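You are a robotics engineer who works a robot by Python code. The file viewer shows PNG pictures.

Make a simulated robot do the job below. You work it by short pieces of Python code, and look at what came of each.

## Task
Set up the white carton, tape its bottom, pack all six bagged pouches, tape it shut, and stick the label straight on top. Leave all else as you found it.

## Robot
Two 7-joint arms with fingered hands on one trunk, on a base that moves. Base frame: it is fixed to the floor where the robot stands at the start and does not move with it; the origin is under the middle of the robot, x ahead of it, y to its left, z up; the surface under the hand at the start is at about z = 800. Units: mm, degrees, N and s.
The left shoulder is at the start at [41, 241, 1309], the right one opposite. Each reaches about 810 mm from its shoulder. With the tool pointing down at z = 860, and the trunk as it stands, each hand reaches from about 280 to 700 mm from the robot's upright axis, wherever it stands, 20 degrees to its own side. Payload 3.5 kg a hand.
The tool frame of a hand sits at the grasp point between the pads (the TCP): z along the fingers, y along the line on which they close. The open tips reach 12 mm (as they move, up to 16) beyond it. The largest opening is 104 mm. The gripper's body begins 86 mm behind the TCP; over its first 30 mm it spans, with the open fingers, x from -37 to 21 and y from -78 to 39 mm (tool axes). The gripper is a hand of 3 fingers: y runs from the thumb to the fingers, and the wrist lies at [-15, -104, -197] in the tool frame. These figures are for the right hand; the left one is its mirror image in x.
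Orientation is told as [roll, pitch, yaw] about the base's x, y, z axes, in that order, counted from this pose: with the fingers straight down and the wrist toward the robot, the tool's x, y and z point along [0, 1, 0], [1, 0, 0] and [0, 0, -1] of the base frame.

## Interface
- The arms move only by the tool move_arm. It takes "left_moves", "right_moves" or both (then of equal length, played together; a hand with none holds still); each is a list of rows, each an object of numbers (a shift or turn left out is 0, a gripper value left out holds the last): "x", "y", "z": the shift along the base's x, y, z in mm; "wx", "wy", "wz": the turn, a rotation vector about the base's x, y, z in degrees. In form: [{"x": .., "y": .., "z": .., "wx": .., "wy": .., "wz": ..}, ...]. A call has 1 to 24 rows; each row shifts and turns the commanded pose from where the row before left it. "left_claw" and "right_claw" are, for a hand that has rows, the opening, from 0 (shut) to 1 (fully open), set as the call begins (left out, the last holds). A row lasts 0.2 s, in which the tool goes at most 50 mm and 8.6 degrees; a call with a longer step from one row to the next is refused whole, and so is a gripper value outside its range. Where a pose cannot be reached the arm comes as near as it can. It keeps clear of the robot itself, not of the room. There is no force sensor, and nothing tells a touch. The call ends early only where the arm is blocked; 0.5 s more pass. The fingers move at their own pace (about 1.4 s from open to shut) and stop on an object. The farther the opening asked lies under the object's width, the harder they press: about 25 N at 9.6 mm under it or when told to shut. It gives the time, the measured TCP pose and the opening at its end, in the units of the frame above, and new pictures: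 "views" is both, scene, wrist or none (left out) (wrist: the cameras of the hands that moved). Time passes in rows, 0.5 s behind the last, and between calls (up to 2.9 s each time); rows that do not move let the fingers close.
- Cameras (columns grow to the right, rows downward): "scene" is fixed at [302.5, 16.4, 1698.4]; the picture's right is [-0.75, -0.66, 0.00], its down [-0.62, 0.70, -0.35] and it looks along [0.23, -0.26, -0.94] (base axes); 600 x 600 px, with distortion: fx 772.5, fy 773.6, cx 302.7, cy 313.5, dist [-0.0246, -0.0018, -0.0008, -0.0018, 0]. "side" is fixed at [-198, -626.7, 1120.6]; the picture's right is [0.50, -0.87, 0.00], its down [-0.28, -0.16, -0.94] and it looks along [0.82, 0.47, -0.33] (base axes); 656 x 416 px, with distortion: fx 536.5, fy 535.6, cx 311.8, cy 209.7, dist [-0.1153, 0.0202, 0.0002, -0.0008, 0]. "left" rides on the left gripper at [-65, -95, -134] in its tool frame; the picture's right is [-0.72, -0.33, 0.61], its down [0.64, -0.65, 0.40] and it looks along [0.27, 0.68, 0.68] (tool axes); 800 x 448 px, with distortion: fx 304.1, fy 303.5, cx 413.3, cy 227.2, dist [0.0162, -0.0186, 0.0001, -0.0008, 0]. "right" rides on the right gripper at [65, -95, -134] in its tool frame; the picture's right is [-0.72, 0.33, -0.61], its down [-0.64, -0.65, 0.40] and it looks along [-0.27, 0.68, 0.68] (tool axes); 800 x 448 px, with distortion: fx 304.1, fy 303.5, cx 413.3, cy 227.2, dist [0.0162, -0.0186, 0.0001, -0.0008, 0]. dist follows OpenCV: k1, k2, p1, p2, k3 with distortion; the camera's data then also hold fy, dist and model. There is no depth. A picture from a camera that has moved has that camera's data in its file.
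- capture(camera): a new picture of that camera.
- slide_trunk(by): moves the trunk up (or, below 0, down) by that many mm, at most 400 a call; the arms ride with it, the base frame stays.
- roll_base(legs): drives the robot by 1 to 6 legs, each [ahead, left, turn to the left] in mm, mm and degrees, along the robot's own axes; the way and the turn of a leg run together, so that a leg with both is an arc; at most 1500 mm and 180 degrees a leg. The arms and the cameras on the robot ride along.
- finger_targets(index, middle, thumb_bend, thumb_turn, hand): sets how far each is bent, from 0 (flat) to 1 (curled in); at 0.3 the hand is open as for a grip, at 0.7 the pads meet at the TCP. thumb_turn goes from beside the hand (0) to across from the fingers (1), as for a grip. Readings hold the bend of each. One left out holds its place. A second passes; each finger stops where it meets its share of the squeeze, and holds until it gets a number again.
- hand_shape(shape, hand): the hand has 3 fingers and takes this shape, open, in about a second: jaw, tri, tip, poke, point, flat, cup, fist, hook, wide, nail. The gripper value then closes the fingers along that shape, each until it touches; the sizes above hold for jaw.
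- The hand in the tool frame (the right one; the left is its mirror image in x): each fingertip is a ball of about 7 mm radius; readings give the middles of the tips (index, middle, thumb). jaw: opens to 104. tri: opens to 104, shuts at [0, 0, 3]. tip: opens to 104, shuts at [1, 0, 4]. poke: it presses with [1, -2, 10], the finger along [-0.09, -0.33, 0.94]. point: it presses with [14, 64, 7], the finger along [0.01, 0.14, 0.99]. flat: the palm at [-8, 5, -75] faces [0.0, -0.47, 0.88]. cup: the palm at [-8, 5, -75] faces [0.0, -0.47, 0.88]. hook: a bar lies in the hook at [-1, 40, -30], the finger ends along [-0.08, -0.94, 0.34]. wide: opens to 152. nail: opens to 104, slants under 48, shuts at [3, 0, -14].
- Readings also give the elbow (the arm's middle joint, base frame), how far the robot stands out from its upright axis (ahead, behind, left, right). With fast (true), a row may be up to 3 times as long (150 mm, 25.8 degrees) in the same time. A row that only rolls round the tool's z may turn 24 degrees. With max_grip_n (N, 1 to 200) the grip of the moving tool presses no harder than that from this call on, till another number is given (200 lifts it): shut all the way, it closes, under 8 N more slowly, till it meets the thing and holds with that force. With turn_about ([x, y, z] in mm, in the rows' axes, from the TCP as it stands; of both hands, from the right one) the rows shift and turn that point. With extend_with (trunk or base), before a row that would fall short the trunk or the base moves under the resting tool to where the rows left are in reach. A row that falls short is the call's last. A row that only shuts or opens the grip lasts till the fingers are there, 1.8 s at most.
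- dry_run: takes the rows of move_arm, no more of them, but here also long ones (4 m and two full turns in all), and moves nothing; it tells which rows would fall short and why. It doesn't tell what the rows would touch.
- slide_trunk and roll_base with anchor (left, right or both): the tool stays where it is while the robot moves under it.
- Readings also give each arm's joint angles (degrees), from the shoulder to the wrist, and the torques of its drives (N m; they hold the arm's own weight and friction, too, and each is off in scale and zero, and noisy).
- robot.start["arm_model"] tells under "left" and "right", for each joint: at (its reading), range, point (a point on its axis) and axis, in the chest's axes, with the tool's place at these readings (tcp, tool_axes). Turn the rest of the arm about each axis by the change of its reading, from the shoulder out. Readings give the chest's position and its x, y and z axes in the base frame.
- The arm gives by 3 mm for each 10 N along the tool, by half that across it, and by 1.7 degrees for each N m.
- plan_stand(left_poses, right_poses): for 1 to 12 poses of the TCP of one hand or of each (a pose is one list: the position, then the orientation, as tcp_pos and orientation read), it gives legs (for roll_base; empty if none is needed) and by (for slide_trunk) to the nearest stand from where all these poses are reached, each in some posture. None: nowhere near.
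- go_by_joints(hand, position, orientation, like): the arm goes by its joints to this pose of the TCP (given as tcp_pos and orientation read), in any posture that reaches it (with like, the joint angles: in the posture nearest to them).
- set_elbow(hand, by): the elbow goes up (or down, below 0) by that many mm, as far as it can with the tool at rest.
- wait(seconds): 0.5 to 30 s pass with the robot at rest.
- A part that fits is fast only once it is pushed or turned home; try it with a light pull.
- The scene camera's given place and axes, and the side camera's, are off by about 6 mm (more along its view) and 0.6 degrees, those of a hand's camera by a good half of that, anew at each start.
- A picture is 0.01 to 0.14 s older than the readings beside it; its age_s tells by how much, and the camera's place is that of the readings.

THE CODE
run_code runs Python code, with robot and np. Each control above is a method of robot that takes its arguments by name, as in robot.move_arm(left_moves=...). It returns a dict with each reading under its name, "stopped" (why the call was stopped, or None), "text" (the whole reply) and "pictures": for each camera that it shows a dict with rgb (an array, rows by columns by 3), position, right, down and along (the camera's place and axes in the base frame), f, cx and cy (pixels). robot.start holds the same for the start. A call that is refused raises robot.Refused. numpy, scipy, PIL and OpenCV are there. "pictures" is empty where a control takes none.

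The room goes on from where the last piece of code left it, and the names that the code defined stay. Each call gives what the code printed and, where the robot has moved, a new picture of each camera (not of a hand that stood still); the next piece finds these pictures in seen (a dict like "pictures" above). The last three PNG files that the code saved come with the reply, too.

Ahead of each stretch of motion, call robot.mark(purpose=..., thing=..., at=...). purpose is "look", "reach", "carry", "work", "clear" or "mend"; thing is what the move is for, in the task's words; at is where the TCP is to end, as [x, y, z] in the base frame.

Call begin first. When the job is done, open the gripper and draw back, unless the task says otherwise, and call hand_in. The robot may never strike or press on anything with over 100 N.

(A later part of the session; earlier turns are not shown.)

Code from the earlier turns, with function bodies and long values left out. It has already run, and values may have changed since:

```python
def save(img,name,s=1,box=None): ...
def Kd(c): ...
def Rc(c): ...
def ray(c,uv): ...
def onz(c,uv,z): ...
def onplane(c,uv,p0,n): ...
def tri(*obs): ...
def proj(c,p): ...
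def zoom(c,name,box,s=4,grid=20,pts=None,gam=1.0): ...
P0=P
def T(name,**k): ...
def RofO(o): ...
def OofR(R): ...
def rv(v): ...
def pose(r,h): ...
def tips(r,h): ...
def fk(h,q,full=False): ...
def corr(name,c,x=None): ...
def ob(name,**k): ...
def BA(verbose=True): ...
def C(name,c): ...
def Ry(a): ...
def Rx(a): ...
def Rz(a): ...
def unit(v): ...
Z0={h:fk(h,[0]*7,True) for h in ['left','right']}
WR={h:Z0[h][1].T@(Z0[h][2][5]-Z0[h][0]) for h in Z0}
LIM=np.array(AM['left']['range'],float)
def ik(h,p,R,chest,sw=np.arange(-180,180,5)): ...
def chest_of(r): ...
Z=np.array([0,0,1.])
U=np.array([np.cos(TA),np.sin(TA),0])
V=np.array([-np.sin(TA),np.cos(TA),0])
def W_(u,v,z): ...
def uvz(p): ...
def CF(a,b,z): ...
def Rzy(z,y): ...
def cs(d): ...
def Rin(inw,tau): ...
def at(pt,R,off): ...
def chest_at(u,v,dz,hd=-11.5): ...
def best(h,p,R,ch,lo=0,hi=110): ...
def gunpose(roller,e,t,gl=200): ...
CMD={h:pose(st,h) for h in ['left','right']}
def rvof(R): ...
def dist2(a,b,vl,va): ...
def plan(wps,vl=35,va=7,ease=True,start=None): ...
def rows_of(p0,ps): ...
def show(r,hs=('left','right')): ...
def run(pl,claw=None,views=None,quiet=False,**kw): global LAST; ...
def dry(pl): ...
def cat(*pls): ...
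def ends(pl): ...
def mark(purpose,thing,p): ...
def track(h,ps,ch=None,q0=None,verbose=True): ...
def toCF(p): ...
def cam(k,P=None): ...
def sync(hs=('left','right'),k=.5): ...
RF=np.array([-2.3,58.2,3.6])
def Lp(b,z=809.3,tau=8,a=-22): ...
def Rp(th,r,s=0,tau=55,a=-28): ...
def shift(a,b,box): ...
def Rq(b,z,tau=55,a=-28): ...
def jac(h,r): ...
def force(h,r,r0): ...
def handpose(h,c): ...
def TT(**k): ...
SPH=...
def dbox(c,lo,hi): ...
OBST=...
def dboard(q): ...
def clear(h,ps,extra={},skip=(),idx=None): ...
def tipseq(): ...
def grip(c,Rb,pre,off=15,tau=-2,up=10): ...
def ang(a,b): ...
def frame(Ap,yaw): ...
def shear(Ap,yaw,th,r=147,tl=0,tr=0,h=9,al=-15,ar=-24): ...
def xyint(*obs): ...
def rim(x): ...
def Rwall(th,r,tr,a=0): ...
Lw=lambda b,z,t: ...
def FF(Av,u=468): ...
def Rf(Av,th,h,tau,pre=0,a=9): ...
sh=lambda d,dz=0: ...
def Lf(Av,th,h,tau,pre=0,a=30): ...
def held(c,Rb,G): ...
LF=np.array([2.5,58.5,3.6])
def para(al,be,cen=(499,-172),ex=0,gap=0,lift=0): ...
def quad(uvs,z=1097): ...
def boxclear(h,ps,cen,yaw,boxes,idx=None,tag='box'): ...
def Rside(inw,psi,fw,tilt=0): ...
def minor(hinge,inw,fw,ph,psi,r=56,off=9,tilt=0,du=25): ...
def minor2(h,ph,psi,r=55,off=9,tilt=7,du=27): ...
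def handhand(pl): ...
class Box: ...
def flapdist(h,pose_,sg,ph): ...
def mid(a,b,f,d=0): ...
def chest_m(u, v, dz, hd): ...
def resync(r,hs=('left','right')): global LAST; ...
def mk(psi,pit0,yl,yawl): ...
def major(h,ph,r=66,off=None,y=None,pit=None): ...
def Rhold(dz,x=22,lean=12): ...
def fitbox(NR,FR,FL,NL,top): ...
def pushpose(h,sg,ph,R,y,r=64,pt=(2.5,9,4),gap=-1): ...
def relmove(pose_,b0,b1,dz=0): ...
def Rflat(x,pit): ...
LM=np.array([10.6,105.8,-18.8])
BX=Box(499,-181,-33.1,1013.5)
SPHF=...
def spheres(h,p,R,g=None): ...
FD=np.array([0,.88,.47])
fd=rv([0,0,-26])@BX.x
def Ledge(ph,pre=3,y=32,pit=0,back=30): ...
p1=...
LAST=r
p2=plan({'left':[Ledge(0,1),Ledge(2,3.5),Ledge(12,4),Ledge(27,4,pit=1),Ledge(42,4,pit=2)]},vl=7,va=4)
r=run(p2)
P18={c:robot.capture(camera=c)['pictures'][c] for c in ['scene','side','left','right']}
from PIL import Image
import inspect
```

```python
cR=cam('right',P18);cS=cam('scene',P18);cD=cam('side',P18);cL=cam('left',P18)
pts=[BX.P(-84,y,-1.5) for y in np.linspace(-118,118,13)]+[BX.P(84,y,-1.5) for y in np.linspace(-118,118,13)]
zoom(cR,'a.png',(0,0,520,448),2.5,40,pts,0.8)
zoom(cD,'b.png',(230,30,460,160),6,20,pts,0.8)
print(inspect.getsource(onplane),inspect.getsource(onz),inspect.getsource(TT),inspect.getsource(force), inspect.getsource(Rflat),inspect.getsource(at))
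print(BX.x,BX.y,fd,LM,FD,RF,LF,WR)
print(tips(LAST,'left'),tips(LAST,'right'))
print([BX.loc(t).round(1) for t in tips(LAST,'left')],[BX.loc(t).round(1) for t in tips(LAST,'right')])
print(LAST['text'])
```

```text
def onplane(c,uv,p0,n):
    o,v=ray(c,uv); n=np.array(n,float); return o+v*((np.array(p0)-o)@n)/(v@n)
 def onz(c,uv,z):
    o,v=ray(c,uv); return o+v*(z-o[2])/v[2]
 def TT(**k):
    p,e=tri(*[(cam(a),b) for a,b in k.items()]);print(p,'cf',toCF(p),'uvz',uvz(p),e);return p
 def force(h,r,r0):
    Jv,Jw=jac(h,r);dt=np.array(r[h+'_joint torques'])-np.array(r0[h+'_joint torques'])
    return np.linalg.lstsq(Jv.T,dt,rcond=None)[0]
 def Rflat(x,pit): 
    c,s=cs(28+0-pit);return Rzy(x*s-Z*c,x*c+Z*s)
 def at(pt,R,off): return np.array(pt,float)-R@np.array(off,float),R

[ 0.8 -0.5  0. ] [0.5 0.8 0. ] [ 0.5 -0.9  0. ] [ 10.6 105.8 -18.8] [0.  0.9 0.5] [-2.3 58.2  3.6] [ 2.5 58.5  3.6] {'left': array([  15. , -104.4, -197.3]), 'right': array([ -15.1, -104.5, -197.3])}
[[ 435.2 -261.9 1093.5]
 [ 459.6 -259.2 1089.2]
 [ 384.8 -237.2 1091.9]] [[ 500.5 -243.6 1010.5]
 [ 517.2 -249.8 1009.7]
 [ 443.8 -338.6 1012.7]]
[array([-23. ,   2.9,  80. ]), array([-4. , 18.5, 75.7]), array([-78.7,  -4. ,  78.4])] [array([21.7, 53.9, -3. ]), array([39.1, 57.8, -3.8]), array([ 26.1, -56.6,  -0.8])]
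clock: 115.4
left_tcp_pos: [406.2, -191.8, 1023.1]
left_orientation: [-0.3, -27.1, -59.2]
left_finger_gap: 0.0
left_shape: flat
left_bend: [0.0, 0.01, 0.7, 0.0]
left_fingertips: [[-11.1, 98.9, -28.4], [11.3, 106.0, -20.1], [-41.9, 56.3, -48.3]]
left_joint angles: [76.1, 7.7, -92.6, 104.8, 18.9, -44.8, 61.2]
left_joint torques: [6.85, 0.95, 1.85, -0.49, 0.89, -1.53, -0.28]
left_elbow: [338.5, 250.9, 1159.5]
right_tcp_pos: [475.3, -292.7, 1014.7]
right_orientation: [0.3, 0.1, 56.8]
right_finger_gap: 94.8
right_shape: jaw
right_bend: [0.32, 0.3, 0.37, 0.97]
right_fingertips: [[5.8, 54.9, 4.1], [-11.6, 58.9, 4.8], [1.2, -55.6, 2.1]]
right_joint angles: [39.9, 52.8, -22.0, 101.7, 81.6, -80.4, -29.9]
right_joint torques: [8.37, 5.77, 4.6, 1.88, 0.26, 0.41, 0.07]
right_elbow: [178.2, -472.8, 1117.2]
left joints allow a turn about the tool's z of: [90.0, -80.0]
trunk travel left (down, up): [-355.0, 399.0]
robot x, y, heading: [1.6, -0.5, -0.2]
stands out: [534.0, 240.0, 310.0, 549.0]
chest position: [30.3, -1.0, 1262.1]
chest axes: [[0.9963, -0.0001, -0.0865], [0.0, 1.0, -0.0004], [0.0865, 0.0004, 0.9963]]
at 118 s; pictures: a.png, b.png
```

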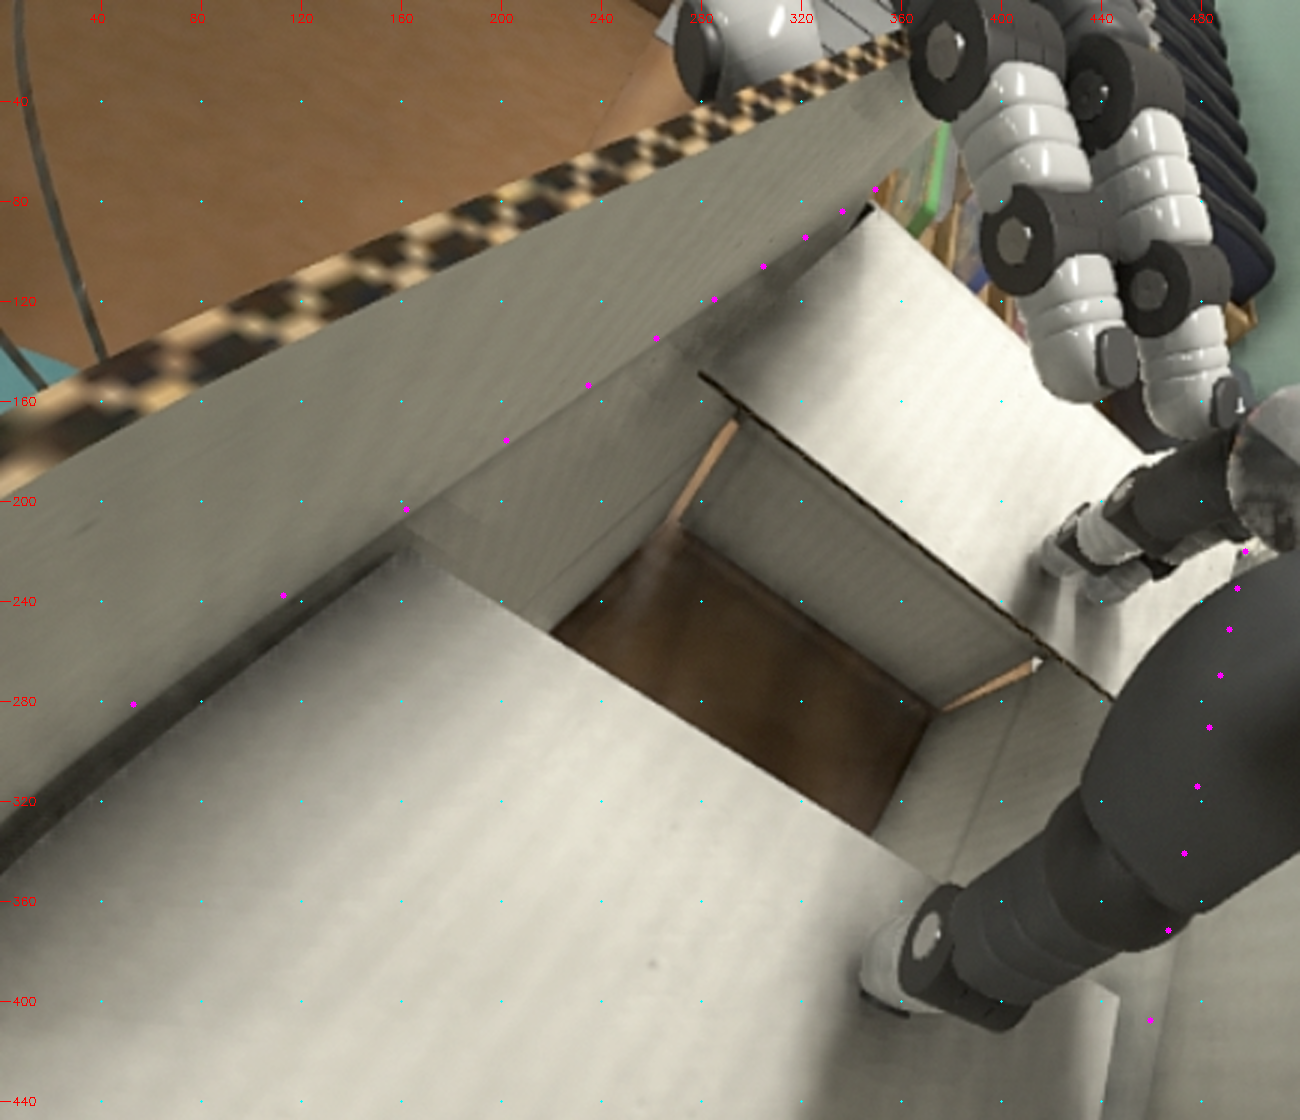

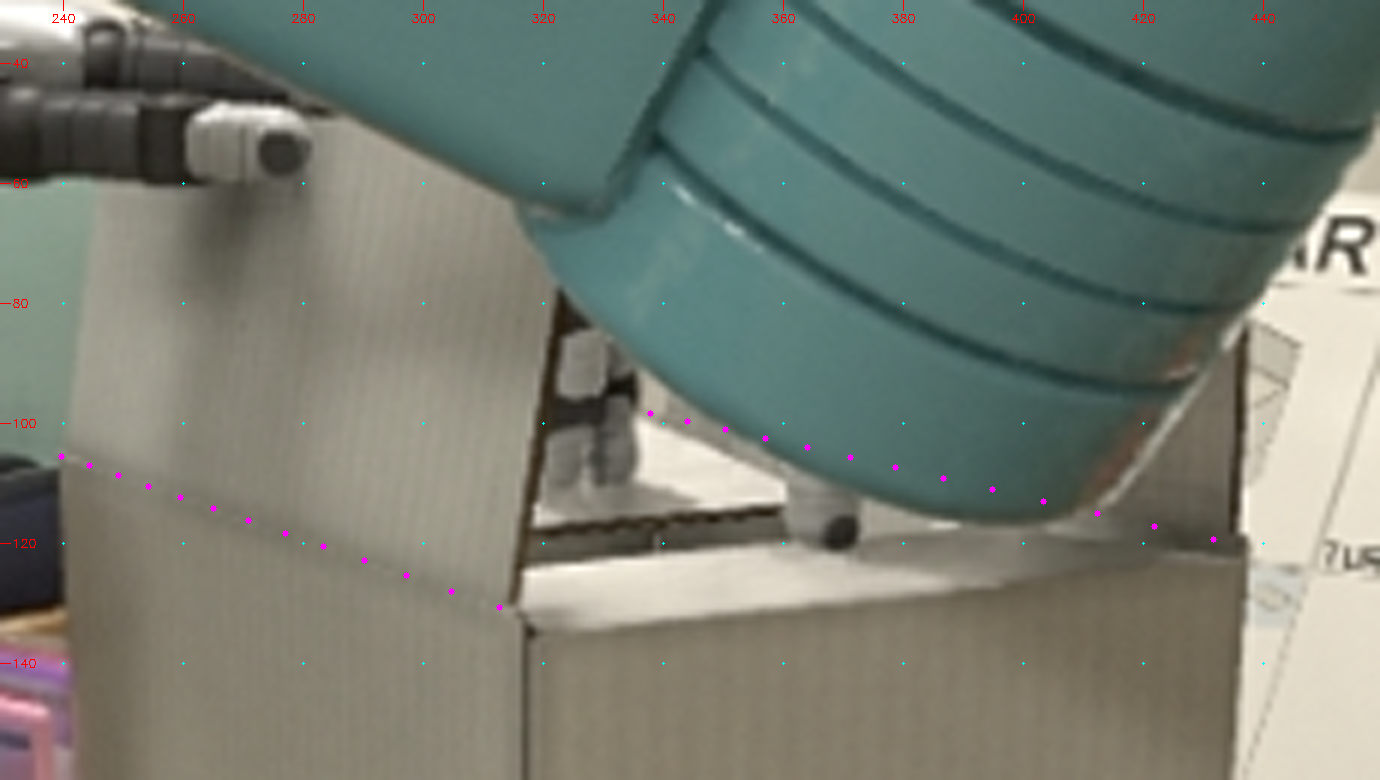

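```python
L0=pose(LAST,'left');cre=BX.P(-84,0,-1.5)
def Lrot(d,pre,rot=None):
    rot=d if rot is None else rot
    e0=BX.P(-84+85*np.sin(np.radians(11)),25,-1.5+85*np.cos(np.radians(11)))
    e1=cre+rv(BX.y*d)@(e0-cre)
    Rr=rv(BX.y*rot)
    return (e1+Rr@(L0[0]-e0)-Z*pre,Rr@CMD['left'][1])
for lean,x in [(0,27),(8,30),(12,27)]:
    pl={'left':[Lrot(d,10) for d in range(0,41,5)],'right':[Rhold(-3,x,lean)]*9}
    handhand(pl);print(flapdist('right',Rhold(-3,x,lean),1,0),[flapdist('right',Rhold(-3,x,lean),-1,ph) for ph in (35,45,50,55)])
for d in (0,15,25,35):
    p,R=Lrot(d,0);print(d,[BX.loc(p+R@np.array(t)).round() for t in LAST['left_fingertips']],BX.loc(p+R@WR['left']).round())
print(SPH,SPHF)
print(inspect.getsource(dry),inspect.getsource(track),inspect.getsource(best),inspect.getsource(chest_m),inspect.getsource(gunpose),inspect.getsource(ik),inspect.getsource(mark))
dry({'left':[Lrot(d,10) for d in range(0,36,5)]})
```

```text
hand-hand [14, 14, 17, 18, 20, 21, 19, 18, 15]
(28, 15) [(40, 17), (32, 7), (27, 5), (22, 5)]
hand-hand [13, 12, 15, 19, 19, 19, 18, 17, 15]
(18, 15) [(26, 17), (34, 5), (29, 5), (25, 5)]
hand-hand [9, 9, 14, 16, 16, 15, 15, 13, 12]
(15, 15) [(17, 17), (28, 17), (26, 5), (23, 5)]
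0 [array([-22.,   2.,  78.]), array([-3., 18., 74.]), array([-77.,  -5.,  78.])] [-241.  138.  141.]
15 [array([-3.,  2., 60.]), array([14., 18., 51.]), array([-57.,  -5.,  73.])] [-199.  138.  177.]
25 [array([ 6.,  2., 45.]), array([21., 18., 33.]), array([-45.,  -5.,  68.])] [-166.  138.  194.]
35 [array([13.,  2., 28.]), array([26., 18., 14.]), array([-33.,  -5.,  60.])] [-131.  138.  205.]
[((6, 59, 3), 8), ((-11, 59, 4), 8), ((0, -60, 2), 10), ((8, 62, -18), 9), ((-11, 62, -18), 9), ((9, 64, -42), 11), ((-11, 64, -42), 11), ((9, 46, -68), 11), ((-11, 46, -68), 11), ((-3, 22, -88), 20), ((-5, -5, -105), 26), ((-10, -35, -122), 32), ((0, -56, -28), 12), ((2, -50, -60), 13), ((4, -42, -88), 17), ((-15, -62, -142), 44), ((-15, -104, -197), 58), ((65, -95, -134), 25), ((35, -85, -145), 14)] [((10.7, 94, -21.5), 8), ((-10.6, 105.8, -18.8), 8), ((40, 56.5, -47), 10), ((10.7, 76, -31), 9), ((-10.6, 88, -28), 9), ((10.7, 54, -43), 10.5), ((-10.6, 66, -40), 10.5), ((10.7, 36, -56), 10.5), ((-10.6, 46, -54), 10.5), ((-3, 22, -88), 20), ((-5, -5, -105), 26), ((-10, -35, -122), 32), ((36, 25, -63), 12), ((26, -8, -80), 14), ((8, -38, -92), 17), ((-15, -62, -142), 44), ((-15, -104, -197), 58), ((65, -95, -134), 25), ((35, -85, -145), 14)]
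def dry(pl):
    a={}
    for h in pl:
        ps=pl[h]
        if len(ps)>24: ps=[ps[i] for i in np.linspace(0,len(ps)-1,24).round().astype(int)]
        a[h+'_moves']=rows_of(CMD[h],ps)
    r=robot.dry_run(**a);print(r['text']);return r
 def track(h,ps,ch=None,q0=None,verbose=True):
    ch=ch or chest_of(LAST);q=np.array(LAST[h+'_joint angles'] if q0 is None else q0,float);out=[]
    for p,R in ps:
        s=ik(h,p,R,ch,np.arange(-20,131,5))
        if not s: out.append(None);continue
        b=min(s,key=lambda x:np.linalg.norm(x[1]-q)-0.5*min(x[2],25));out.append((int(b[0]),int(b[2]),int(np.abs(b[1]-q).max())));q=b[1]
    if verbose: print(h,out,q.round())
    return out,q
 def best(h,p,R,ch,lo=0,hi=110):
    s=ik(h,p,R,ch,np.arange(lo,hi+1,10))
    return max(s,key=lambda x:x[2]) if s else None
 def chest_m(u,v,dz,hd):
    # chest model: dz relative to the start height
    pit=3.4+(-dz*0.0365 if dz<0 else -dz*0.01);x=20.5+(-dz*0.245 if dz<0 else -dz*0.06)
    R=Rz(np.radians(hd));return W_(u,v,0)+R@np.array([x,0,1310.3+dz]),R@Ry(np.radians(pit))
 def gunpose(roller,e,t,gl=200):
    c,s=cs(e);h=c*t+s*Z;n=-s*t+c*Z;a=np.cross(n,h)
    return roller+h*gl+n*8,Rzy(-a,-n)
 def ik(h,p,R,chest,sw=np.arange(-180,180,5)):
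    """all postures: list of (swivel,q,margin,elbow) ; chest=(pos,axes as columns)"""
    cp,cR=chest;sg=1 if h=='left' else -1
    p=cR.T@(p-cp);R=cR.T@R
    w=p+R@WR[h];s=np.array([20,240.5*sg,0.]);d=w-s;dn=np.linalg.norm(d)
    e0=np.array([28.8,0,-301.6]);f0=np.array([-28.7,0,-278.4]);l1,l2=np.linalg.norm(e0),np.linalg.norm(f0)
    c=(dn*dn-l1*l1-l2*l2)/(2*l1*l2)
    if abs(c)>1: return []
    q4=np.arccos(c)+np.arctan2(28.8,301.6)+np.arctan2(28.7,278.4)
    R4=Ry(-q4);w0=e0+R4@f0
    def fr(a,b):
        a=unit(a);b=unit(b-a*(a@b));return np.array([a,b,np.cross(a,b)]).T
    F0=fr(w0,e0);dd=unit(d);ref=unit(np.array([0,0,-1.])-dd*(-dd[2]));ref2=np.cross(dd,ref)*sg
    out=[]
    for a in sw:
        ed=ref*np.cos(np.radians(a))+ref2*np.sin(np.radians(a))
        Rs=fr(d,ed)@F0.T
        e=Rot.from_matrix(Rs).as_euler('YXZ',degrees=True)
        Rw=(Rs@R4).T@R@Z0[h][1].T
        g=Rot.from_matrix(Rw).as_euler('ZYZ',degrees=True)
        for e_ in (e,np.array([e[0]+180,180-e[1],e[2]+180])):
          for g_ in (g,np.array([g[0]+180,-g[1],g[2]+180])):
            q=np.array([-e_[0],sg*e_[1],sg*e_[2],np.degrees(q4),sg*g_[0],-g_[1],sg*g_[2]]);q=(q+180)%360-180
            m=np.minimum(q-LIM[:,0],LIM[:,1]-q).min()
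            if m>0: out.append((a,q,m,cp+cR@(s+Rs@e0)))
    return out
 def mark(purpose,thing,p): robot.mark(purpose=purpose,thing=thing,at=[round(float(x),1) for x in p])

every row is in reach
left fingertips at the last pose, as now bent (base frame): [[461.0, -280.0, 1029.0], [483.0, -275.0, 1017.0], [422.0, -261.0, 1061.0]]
at 121 s; pictures: scene, side
```

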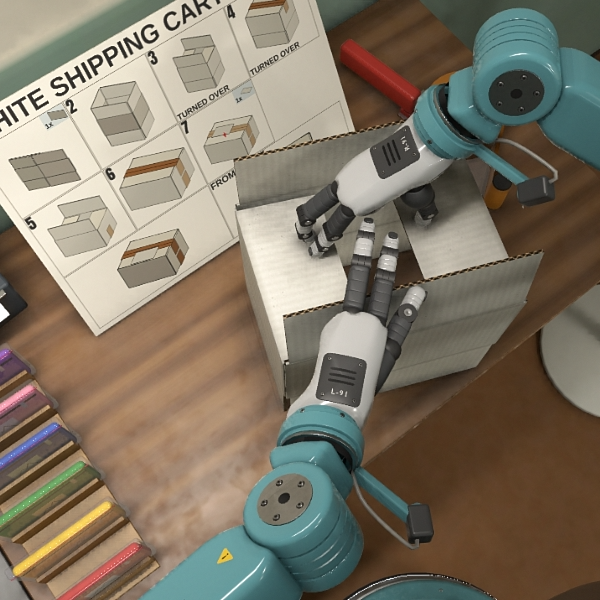

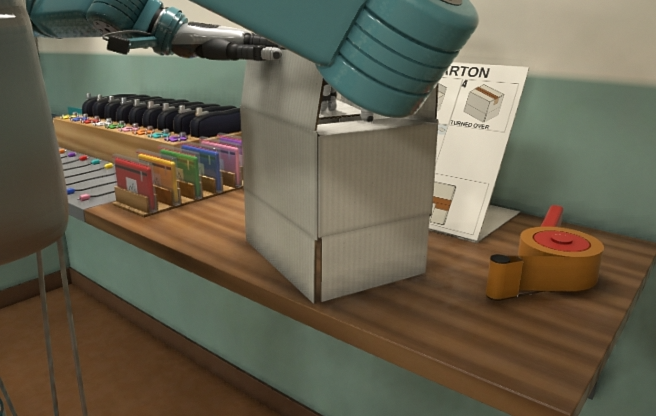

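```python
wl=[Lrot(2,10,1)]+[Lrot(d,11,.6*d) for d in (6,11,16,21,26,30)]
pl={'left':wl}
handhand({'left':wl,'right':[CMD['right']]*len(wl)})
mark('work','near long bottom flap of the white carton',wl[-1][0])
r=run(pl);print([BX.loc(t).round(1) for t in tips(r,'left')],r['left_joint torques'])
```

```text
hand-hand [13, 13, 15, 14, 16, 18, 16]
left uvz [ 452.7 -113.1 1007.6] xyz [ 421.1 -201.1 1007.6] err [-0.2  0.6  5.8] [-1.3 -0.5 -0.2] gap 95.8 q [87, 0, -96, 89, 54, -41, 49]
[array([10. ,  3. , 36.7]), array([28.4, 16.6, 32. ]), array([-38.2,  -1.1,  57.2])] [8.45, 1.17, 2.59, -0.08, 0.24, -1.8, -0.2]
at 123 s; pictures: scene, left, side
```

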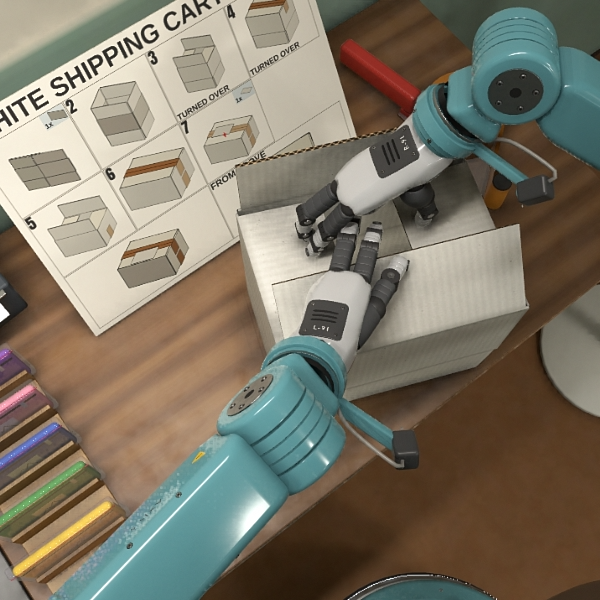

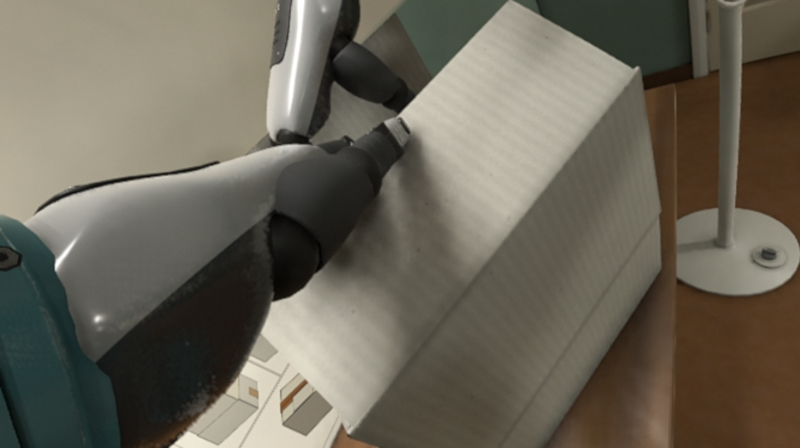

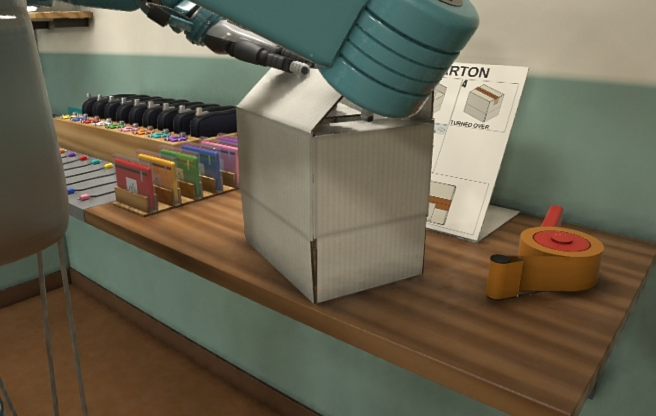

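```python
P19=dict(seen)
cs_=[BX.P(x,y,0) for x in (-86.5,86.5) for y in (-121.5,121.5)]
zoom(cam('scene'),'a.png',(220,110,560,420),4,20,cs_,0.9)
zoom(cam('side'),'b.png',(220,40,460,320),4.5,20,cs_+[c-Z*212.5 for c in cs_],0.8)
```

```text
at 123 s; pictures: a.png, b.png
```

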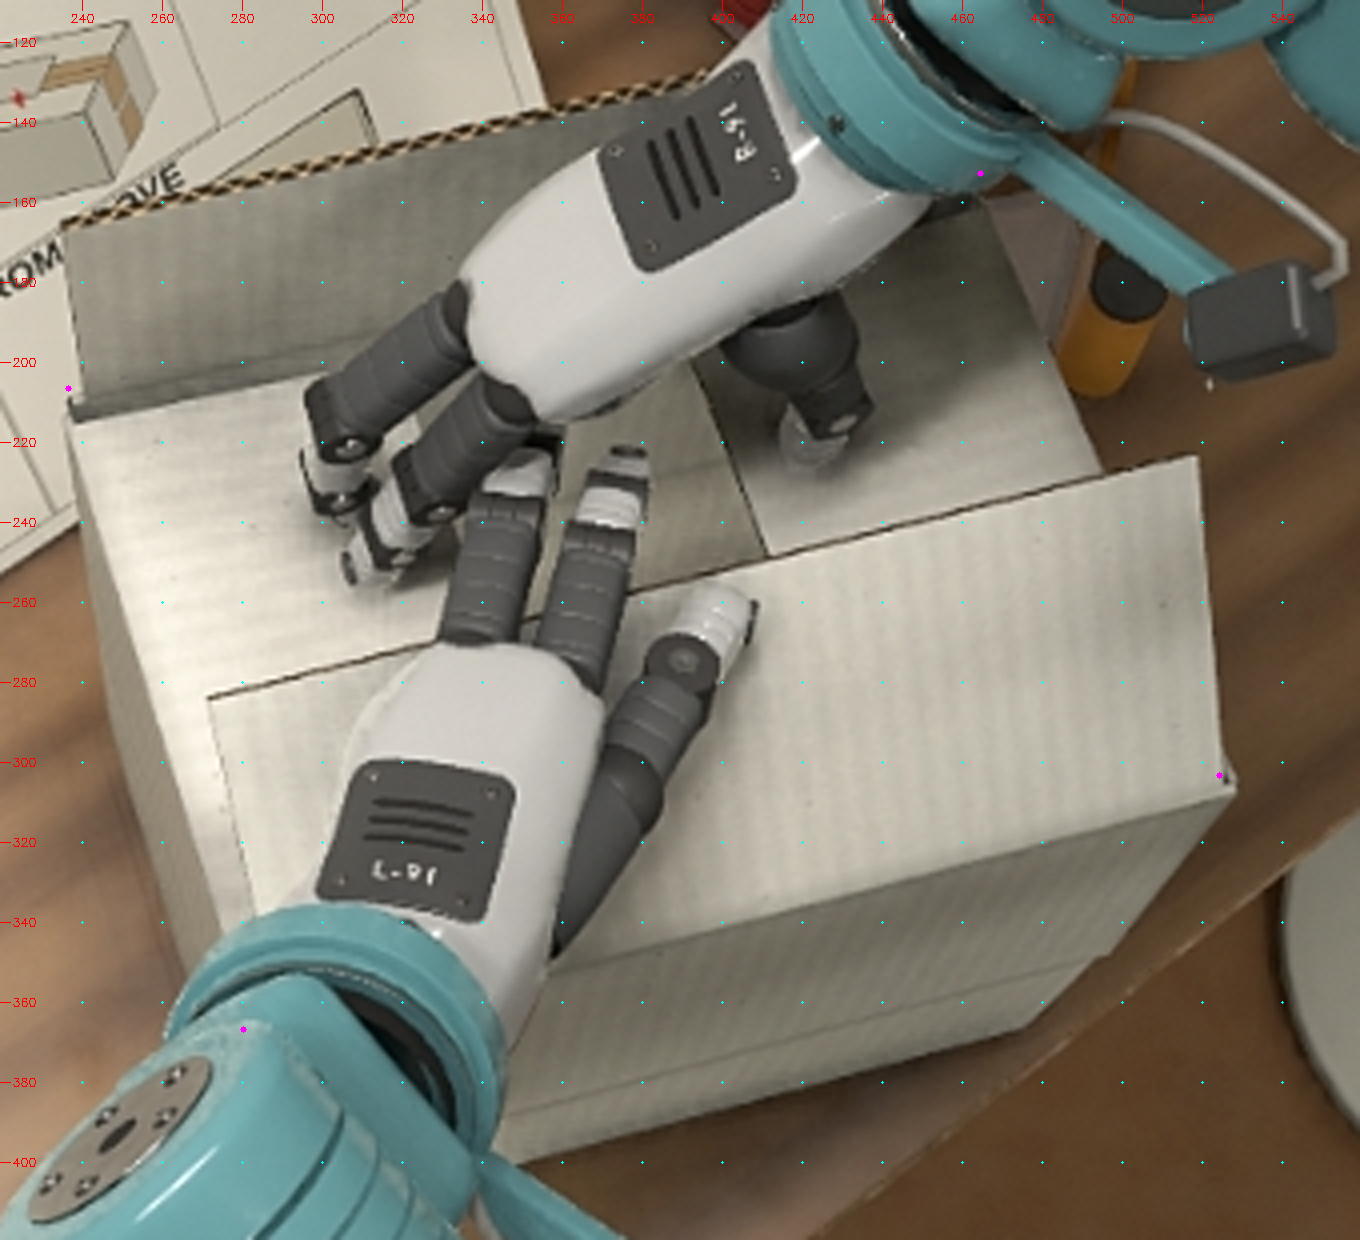

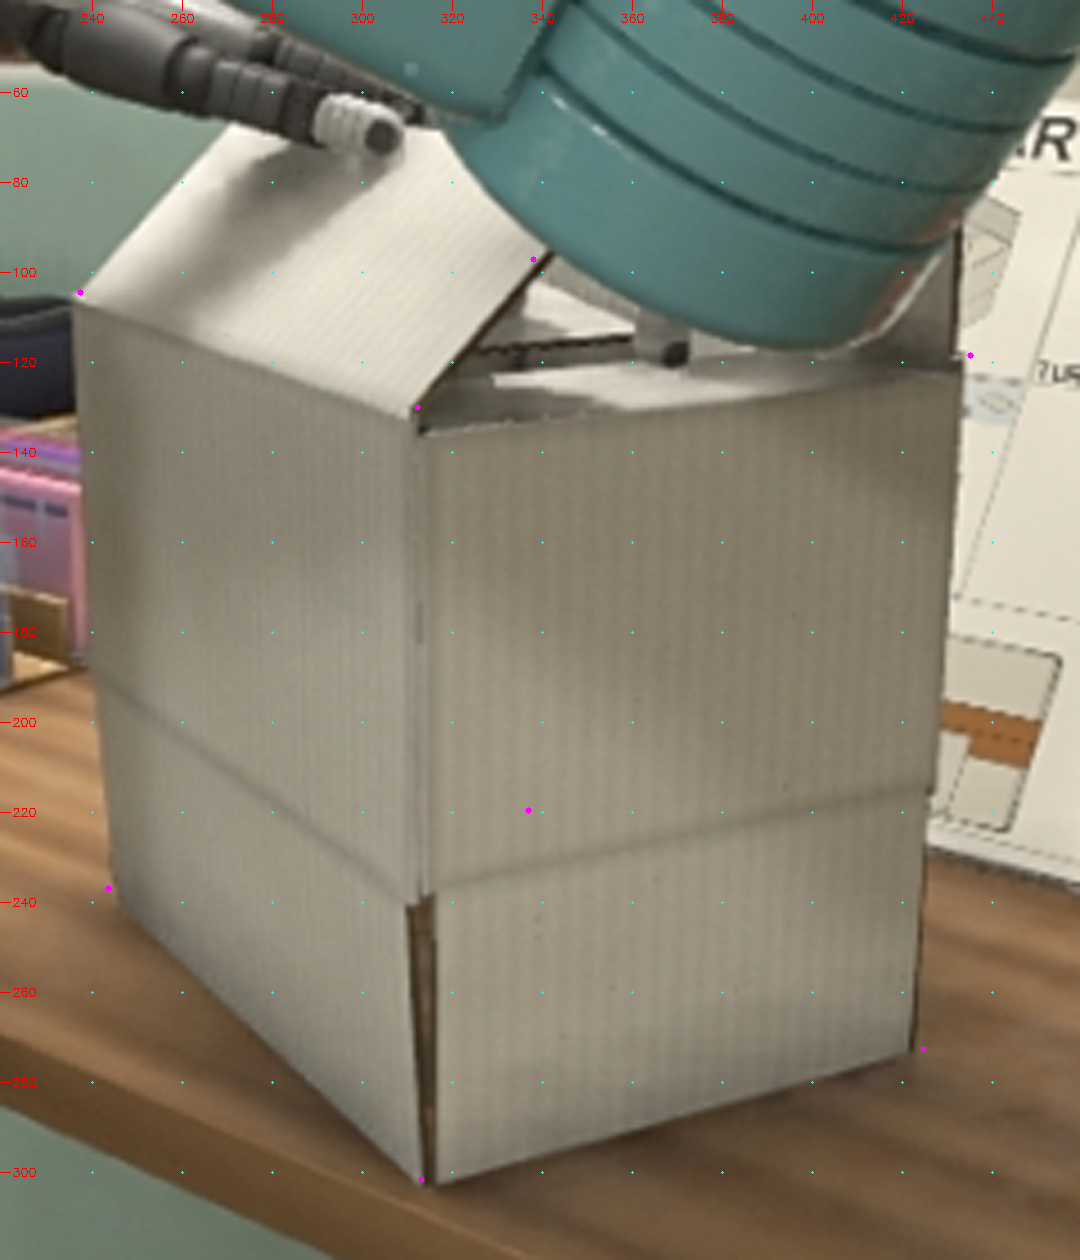

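```python
zoom(cam('scene',P0),'a.png',(320,10,560,230),5,20,None,0.8)
zoom(cam('side',P19),'b.png',(470,190,620,310),8,20,None,0.7)
print(LIM,OBST,[ (k,list(globals()[k].keys())) for k in ['P%d'%i for i in range(20)] if k in globals() and isinstance(globals()[k],dict)])
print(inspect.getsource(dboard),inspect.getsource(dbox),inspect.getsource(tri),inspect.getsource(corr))
```

```text
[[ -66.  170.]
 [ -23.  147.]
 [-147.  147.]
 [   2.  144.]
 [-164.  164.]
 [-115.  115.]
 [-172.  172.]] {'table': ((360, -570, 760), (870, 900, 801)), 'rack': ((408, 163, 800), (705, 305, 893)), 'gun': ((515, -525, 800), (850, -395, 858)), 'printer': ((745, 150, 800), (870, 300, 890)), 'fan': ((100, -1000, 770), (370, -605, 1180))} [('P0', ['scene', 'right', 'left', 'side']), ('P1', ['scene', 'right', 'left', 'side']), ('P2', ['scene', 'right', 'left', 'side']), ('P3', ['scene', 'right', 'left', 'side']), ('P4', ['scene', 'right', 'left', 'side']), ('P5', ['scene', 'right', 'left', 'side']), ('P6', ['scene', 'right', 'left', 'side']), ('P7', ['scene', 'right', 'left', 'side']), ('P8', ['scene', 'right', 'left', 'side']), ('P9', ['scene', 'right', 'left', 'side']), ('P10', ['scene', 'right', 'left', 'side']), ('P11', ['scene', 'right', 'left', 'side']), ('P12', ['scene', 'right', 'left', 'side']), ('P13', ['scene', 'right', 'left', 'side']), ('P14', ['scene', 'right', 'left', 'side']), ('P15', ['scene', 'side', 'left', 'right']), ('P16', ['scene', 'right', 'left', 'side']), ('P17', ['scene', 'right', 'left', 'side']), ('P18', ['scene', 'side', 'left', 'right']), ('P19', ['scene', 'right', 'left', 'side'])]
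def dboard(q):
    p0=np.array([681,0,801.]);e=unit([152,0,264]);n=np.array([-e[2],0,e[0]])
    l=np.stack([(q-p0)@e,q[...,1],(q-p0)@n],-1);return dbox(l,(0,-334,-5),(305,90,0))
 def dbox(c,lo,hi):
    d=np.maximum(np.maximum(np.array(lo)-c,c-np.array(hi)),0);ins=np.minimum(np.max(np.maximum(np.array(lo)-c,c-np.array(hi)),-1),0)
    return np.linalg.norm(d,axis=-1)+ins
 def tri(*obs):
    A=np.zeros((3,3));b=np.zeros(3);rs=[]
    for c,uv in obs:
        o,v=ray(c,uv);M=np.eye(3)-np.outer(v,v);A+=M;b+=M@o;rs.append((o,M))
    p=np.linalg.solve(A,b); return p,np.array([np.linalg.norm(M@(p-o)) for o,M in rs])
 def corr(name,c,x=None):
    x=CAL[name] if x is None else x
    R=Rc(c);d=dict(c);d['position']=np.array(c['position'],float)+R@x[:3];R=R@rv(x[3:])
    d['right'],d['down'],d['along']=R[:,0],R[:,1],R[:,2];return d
at 123 s; pictures: a.png, b.png
```

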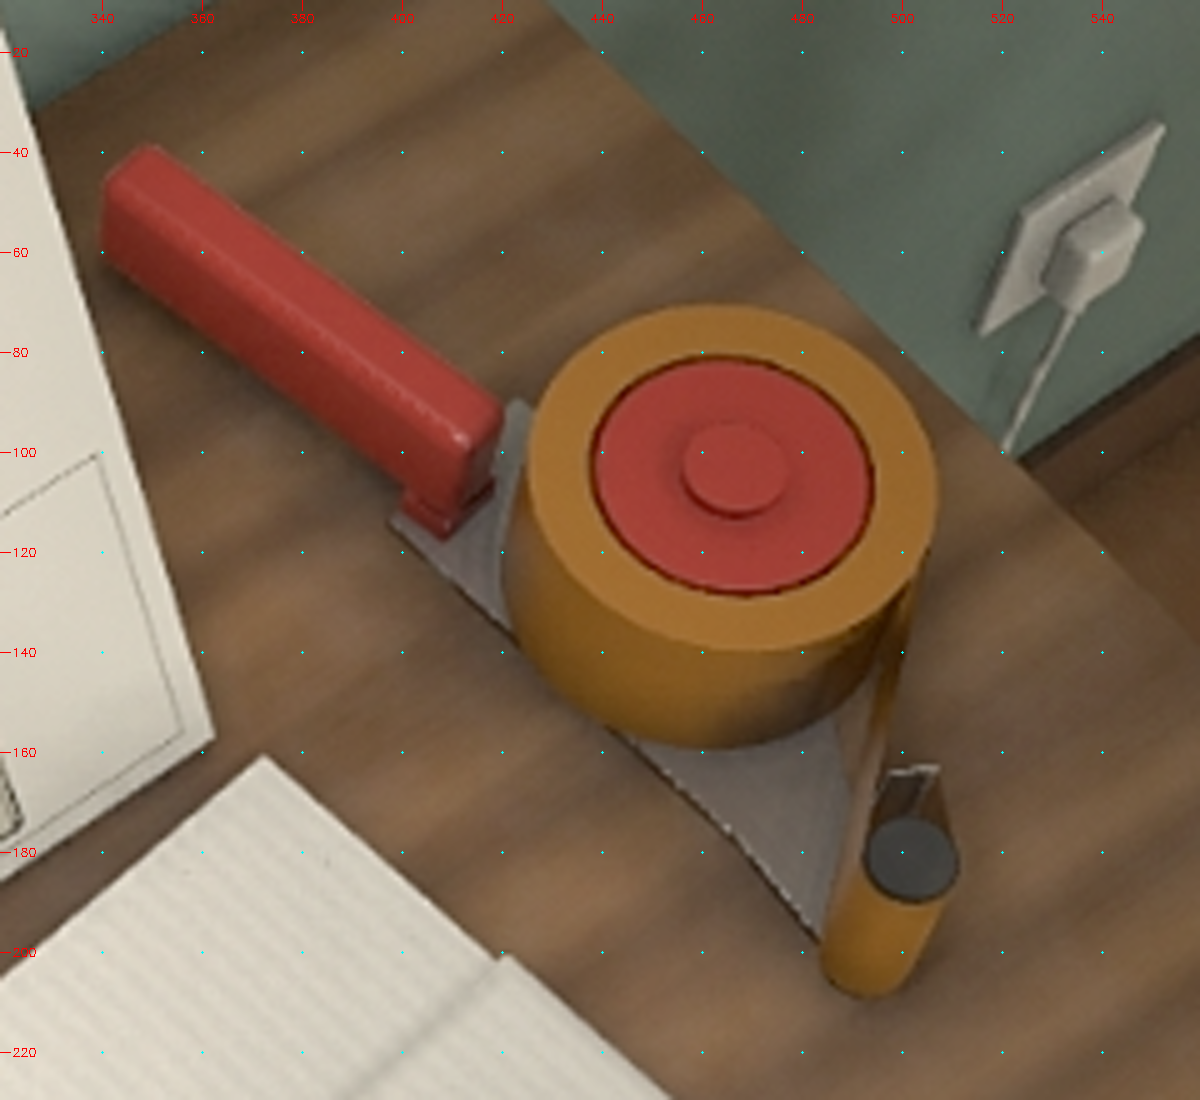

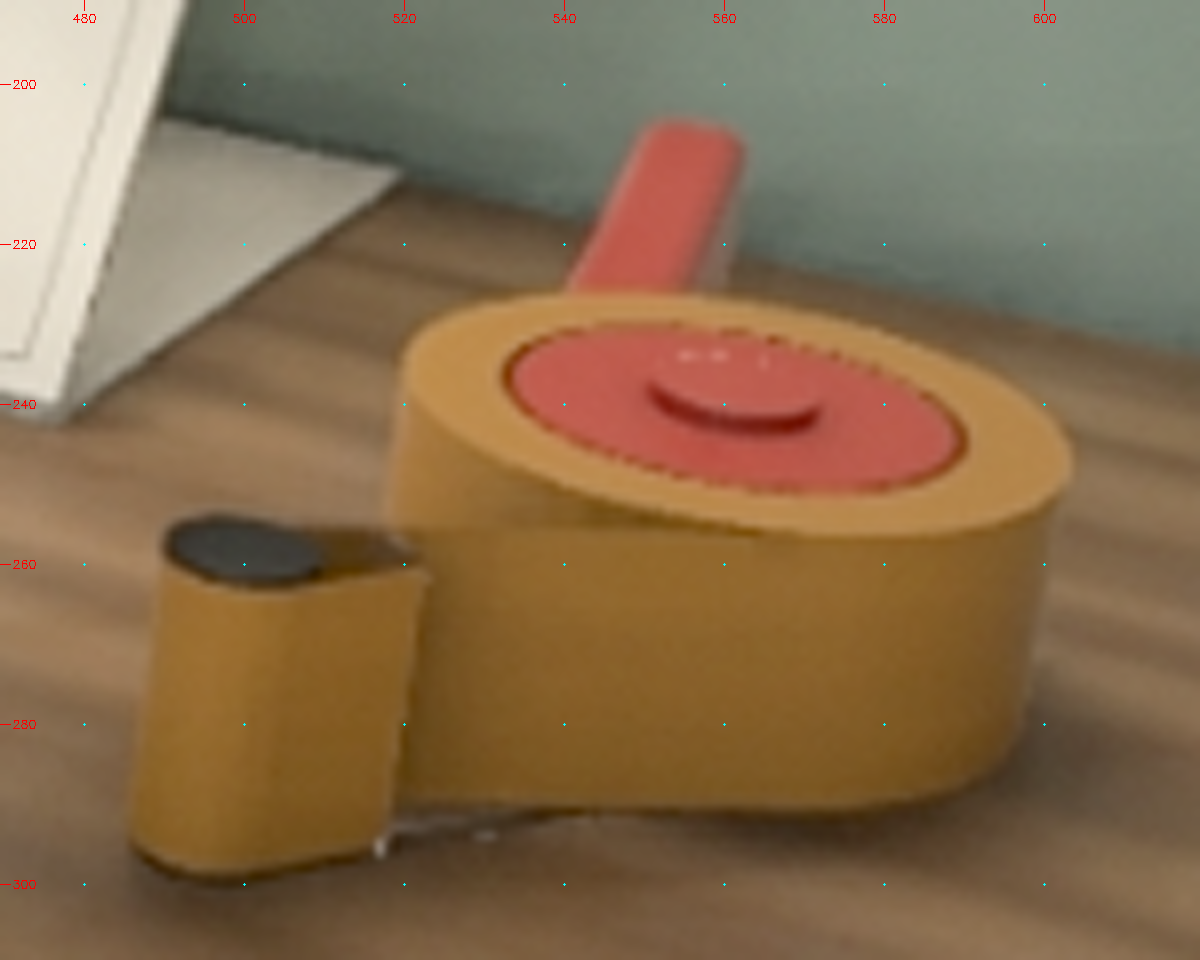

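```python
import time,warnings,itertools
warnings.filterwarnings('ignore')
E0=np.array([28.8,0,-301.6]);F0_=np.array([-28.7,0,-278.4])
def ikv(h,p,R,chest,sw):
    cp,cR=chest;sg=1 if h=='left' else -1
    p=cR.T@(p-cp);R=cR.T@R
    w=p+R@WR[h];s=np.array([20,240.5*sg,0.]);d=w-s;dn=np.linalg.norm(d)
    l1,l2=np.linalg.norm(E0),np.linalg.norm(F0_);c=(dn*dn-l1*l1-l2*l2)/(2*l1*l2)
    if abs(c)>1: return None
    q4=np.arccos(c)+np.arctan2(28.8,301.6)+np.arctan2(28.7,278.4);R4=Ry(-q4);w0=E0+R4@F0_
    a=unit(w0);b=unit(E0-a*(a@E0));Fm=np.array([a,b,np.cross(a,b)]).T
    dd=d/dn;ref=unit(np.array([0,0,-1.])+dd*dd[2]);ref2=np.cross(dd,ref)*sg
    s_=np.radians(sw);ed=np.cos(s_)[:,None]*ref+np.sin(s_)[:,None]*ref2
    Rs=np.stack([np.tile(dd,(len(sw),1)),ed,np.cross(dd,ed)],-1)@Fm.T
    e=np.degrees(np.stack([np.arctan2(Rs[:,0,2],Rs[:,2,2]),-np.arcsin(Rs[:,1,2].clip(-1,1)),np.arctan2(Rs[:,1,0],Rs[:,1,1])],-1))
    Rw=(Rs@R4).transpose(0,2,1)@(R@Z0[h][1].T)
    g=np.degrees(np.stack([np.arctan2(Rw[:,1,2],Rw[:,0,2]),np.arccos(Rw[:,2,2].clip(-1,1)),np.arctan2(Rw[:,2,1],-Rw[:,2,0])],-1))
    out=[]
    for g_ in (g,g*[1,-1,1]+[180,0,180]):
        q=np.stack([-e[:,0],sg*e[:,1],sg*e[:,2],np.full(len(sw),np.degrees(q4)),sg*g_[:,0],-g_[:,1],sg*g_[:,2]],-1);out.append((q+180)%360-180)
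    q=np.array(out);m=np.minimum(q-LIM[:,0],LIM[:,1]-q).min(-1)
    return q,m,cp+(s+Rs@E0)@cR.T,cp+cR@s,cp+cR@w,dn
o=ikv('right',*pose(LAST,'right'),chest_of(LAST),np.arange(0,100,10));print(o[0][:,5].round(),LAST['right_joint angles'],o[2][5])
def gframe(e,t):
    c,s=cs(e);h=c*t+s*Z;n=-s*t+c*Z;return h,n,np.cross(n,h)
def ggrip(roller,h,n,a,sg,tau,gl=195):
    c,s=cs(tau);return roller+h*gl+n*8,Rzy(-a*c+h*s,sg*n)
def tpath(cen,t,e0=110,e1=35,e2=60):
    P=lambda l,dz:cen+t*l+Z*dz
    return [(P(-133,-50),e0),(P(-130,8),e0-5),(P(-40,11),90),(P(60,11),65),(P(128,8),e1+5),(P(133,-50),e1),(P(140,-55),e2)]
def bodyd(pts,ch):
    l=(pts-ch[0])@ch[1];l=np.atleast_2d(l)
    r=np.hypot(l[:,0]/135,l[:,1]/175);d=(r-1)*np.hypot(l[:,0],l[:,1])/np.maximum(r,1e-6);dz=np.maximum(np.maximum(l[:,2]-120,-480-l[:,2]),0)
    return np.where(dz>0,np.hypot(np.maximum(d,0),dz),d)
SW=np.arange(10,101,10)
def evalp(poses,ch,h='right',extra=None):
    M=[];info=[]
    for i,(p,R) in enumerate(poses):
        o=ikv(h,p,R,ch,SW)
        if o is None: return -99,None
        q,m,el,sh,w,dn=o
        fa=el[:,None]+(w-el)[:,None]*np.array([0,.33,.66,1])[None,:,None]
        qq=uvz(fa.reshape(-1,3));d=np.minimum(np.minimum(dbox(qq,*OBST['fan']),dbox(qq,*OBST['table'])),bodyd(fa.reshape(-1,3),ch)).reshape(len(SW),4).min(1)-55
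        m=np.minimum(np.minimum(m,d[None]*.6),(578-dn)*.8)
        if extra is not None: m=np.minimum(m,(bodyd(extra[i],ch).min()-20)*.6)
        M.append(m)
    M=np.array(M) # pose,branch,sw
    cur=M[0]
    for m in M[1:]:
        pad=np.pad(cur,((0,0),(2,2)),constant_values=-99);cur=np.minimum(m,np.max([pad[:,k:k+len(SW)] for k in range(5)],0))
    return cur.max(),M.max((1,2)).round()
res=[];t0=time.time()
for sg,tau,td in itertools.product((1,-1),(0,25),(90,120,135,150,165,180)):
    t=U*cs(td)[0]+V*cs(td)[1];cen=W_(490,-170,1013.5);ps=[];ex=[]
    for ro,e in tpath(cen,t):
        h,n,a=gframe(e,t);ps.append(ggrip(ro,h,n,a,sg,tau));ex.append(np.array([ro+h*297+n*8]))
    b=[]
    for u,v,hd,dz in itertools.product((-150,-75,0,75),(-250,-150,-50,50,150),(-25,0,25),(-50,-150)):
        s,_=evalp(ps,chest_m(u,v,dz,hd-11.5),extra=ex);b.append((round(s),u,v,hd,dz))
    b.sort(reverse=True);print(sg,tau,td,b[:4])
print(time.time()-t0)
```

```text
[[  38.   50.  -18.  102.   79.  -84.  -30.]
 [  38.   50.  -18.  102. -101.   84.  150.]] [40.1, 52.8, -22.1, 101.6, 81.6, -80.6, -29.6] [ 183.9 -466.3 1107.5]
1 0 90 [(24, -150, 150, 0, -150), (21, -150, 150, 0, -50), (19, -75, 150, 0, -50), (16, -150, 150, 25, -50)]
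1 0 120 [(25, -150, 50, 0, -50), (22, -150, -50, 0, -150), (21, -150, -50, 0, -50), (20, -150, 150, 0, -50)]
1 0 135 [(25, -150, -250, 25, -50), (24, -150, -50, 0, -50), (22, -150, -250, 25, -150), (20, -150, -150, 0, -50)]
1 0 150 [(18, -150, -250, 25, -50), (13, -150, -150, 0, -150), (12, -150, -250, 0, -150), (8, -150, -250, 25, -150)]
1 0 165 [(7, 0, 150, 25, -50), (7, -75, -150, 0, -50), (7, -150, -250, 25, -50), (6, 0, 150, 25, -150)]
1 0 180 [(15, 75, 150, 0, -50), (11, 75, 150, 0, -150), (10, 0, 150, 25, -150), (7, 0, 50, 25, -50)]
1 25 90 [(26, -75, 150, 0, -50), (26, -150, 50, 25, -50), (21, 75, 150, -25, -50), (21, -150, 150, 25, -50)]
1 25 120 [(27, 0, 150, -25, -50), (24, -150, 50, 0, -50), (24, -150, -50, 0, -50), (24, -150, -150, 25, -50)]
1 25 135 [(23, -150, -50, 0, -50), (23, -150, -250, 25, -50), (22, -75, -250, 25, -50), (22, -150, -150, 0, -50)]
1 25 150 [(25, -75, -150, 0, -50), (22, -75, -250, 0, -50), (21, -75, -50, 0, -50), (21, -150, -150, 25, -50)]
1 25 165 [(20, -150, -150, 25, -50), (19, -150, -250, 25, -50), (16, -150, -50, 25, -50), (15, 75, 150, 0, -50)]
1 25 180 [(19, 0, 150, 0, -150), (16, -75, -50, 25, -50), (16, -75, -250, 25, -50), (14, 75, 50, 0, -50)]
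-1 0 90 [(31, -150, 150, 0, -150), (31, -150, 50, 0, -150), (25, -150, 50, 0, -50), (23, 0, 150, -25, -150)]
-1 0 120 [(19, -150, -150, 25, -50), (18, -75, -150, 0, -50), (14, -150, -150, 25, -150), (13, -75, -150, 0, -150)]
-1 0 135 [(16, -150, -250, 25, -150), (14, -75, -250, 25, -50), (9, -75, -250, 25, -150), (6, -75, -250, 0, -150)]
-1 0 150 [(-1, -75, -250, 25, -150), (-19, 0, -250, 25, -50), (-23, 0, -150, 25, -50), (-35, 0, -150, 25, -150)]
-1 0 165 [(-24, 75, 50, 25, -150), (-25, 0, -250, 25, -150), (-53, 75, -250, 25, -50), (-70, 75, -250, 25, -150)]
-1 0 180 [(-25, 75, -50, 25, -150), (-79, 75, -250, 25, -150), (-99, 75, 150, 25, -50), (-99, 75, 150, 25, -150)]
-1 25 90 [(39, -150, 50, 0, -50), (34, -150, 50, 0, -150), (29, -150, 150, 0, -150), (24, 0, 150, -25, -150)]
-1 25 120 [(15, -150, -150, 25, -150), (14, -75, -50, 0, -150), (14, -150, -150, 25, -50), (13, -75, -150, 0, -50)]
-1 25 135 [(20, -150, -250, 25, -150), (13, 0, -250, 0, -50), (13, -75, -250, 25, -50), (12, 0, -150, 0, -50)]
-1 25 150 [(2, 0, -250, 0, -150), (2, -75, -250, 25, -150), (0, 0, -250, 25, -50), (-3, 0, -150, 0, -150)]
-1 25 165 [(-14, 75, -250, 25, -50), (-14, 0, -250, 25, -150), (-21, 75, -250, 0, -150), (-24, 75, 50, 25, -150)]
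-1 25 180 [(-16, 75, 50, 25, -150), (-25, 75, -50, 25, -150), (-79, 75, -250, 25, -150), (-84, 75, -150, 25, -150)]
14.690109968185425
at 123 s; pictures: none, as the robot has not moved
```

```python
c0=cam('scene',P0);d0=cam('side',P19)
pe,e=tri((c0,(346,42.5)),(d0,(556,205.5)));print(pe,uvz(pe),e)
zt=pe[2]
for px in [(341,46),(350.5,38.5),(412,98),(420.5,91)]: print(px,uvz(onz(c0,px,zt-2)).round(1))
for px in [(340,57.5),(409.5,111)]:
    for z in (812,816,820): print(px,z,uvz(onz(c0,px,z)).round(1))
for px in [(397.5,114),(423,89),(467,177),(484,198),(408.5,117.5),(418.5,107.5),(400,110)]: print('plate',px,uvz(onz(c0,px,803)).round(1))
for px in [(425,102),(507,108),(464,70),(470,139.5)]: print('roll',uvz(onz(c0,px,853)).round(1))
print('roller',[uvz(onz(c0,px,853.4)).round(1) for px in [(492.5,181),(511.5,182),(502,173),(502.5,190)]],'blade',[uvz(onz(c0,px,853.4)).round(1) for px in [(497,164.3),(507,163)]])
print(uvz(onz(c0,(493.5,200.3),802)))
```

```text
[ 725.6 -565.1  843.2] [ 823.6 -409.1  843.2] [0.2 0.2]
(341, 46) [ 824.4 -401.2  841.2]
(350.5, 38.5) [ 826.7 -419.6  841.2]
(412, 98) [ 701.2 -425.3  841.2]
(420.5, 91) [ 703.  -441.7  841.2]
(340, 57.5) 812 [ 827.6 -404.   812. ]
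(340, 57.5) 816 [ 825.2 -401.8  816. ]
(340, 57.5) 820 [ 822.8 -399.7  820. ]
(409.5, 111) 812 [ 700.7 -425.9  812. ]
(409.5, 111) 816 [ 698.9 -423.6  816. ]
(409.5, 111) 820 [ 697.1 -421.4  820. ]
plate (397.5, 114) [ 710.9 -414.4  803. ]
plate (423, 89) [ 721.7 -469.6  803. ]
plate (467, 177) [ 578.7 -426.3  803. ]
plate (484, 198) [ 541.3 -423.5  803. ]
plate (408.5, 117.5) [ 697.5 -423.   803. ]
plate (418.5, 107.5) [ 701.9 -444.7  803. ]
plate (400, 110) [ 713.9 -421.3  803. ]
roll [ 680.6 -428.3  853. ]
roll [ 609.5 -509.5  853. ]
roll [ 688.6 -503.6  853. ]
roll [ 602.1 -438.1  853. ]
roller [array([ 539.1, -420.4,  853.4]), array([ 523.7, -438.9,  853.4]), array([ 540.6, -438. ,  853.4]), array([ 522. , -422. ,  853.4])] blade [array([ 553.8, -441.3,  853.4]), array([ 547.6, -453. ,  853.4])]
[ 531.5 -432.   802. ]
at 123 s; pictures: none, as the robot has not moved
```

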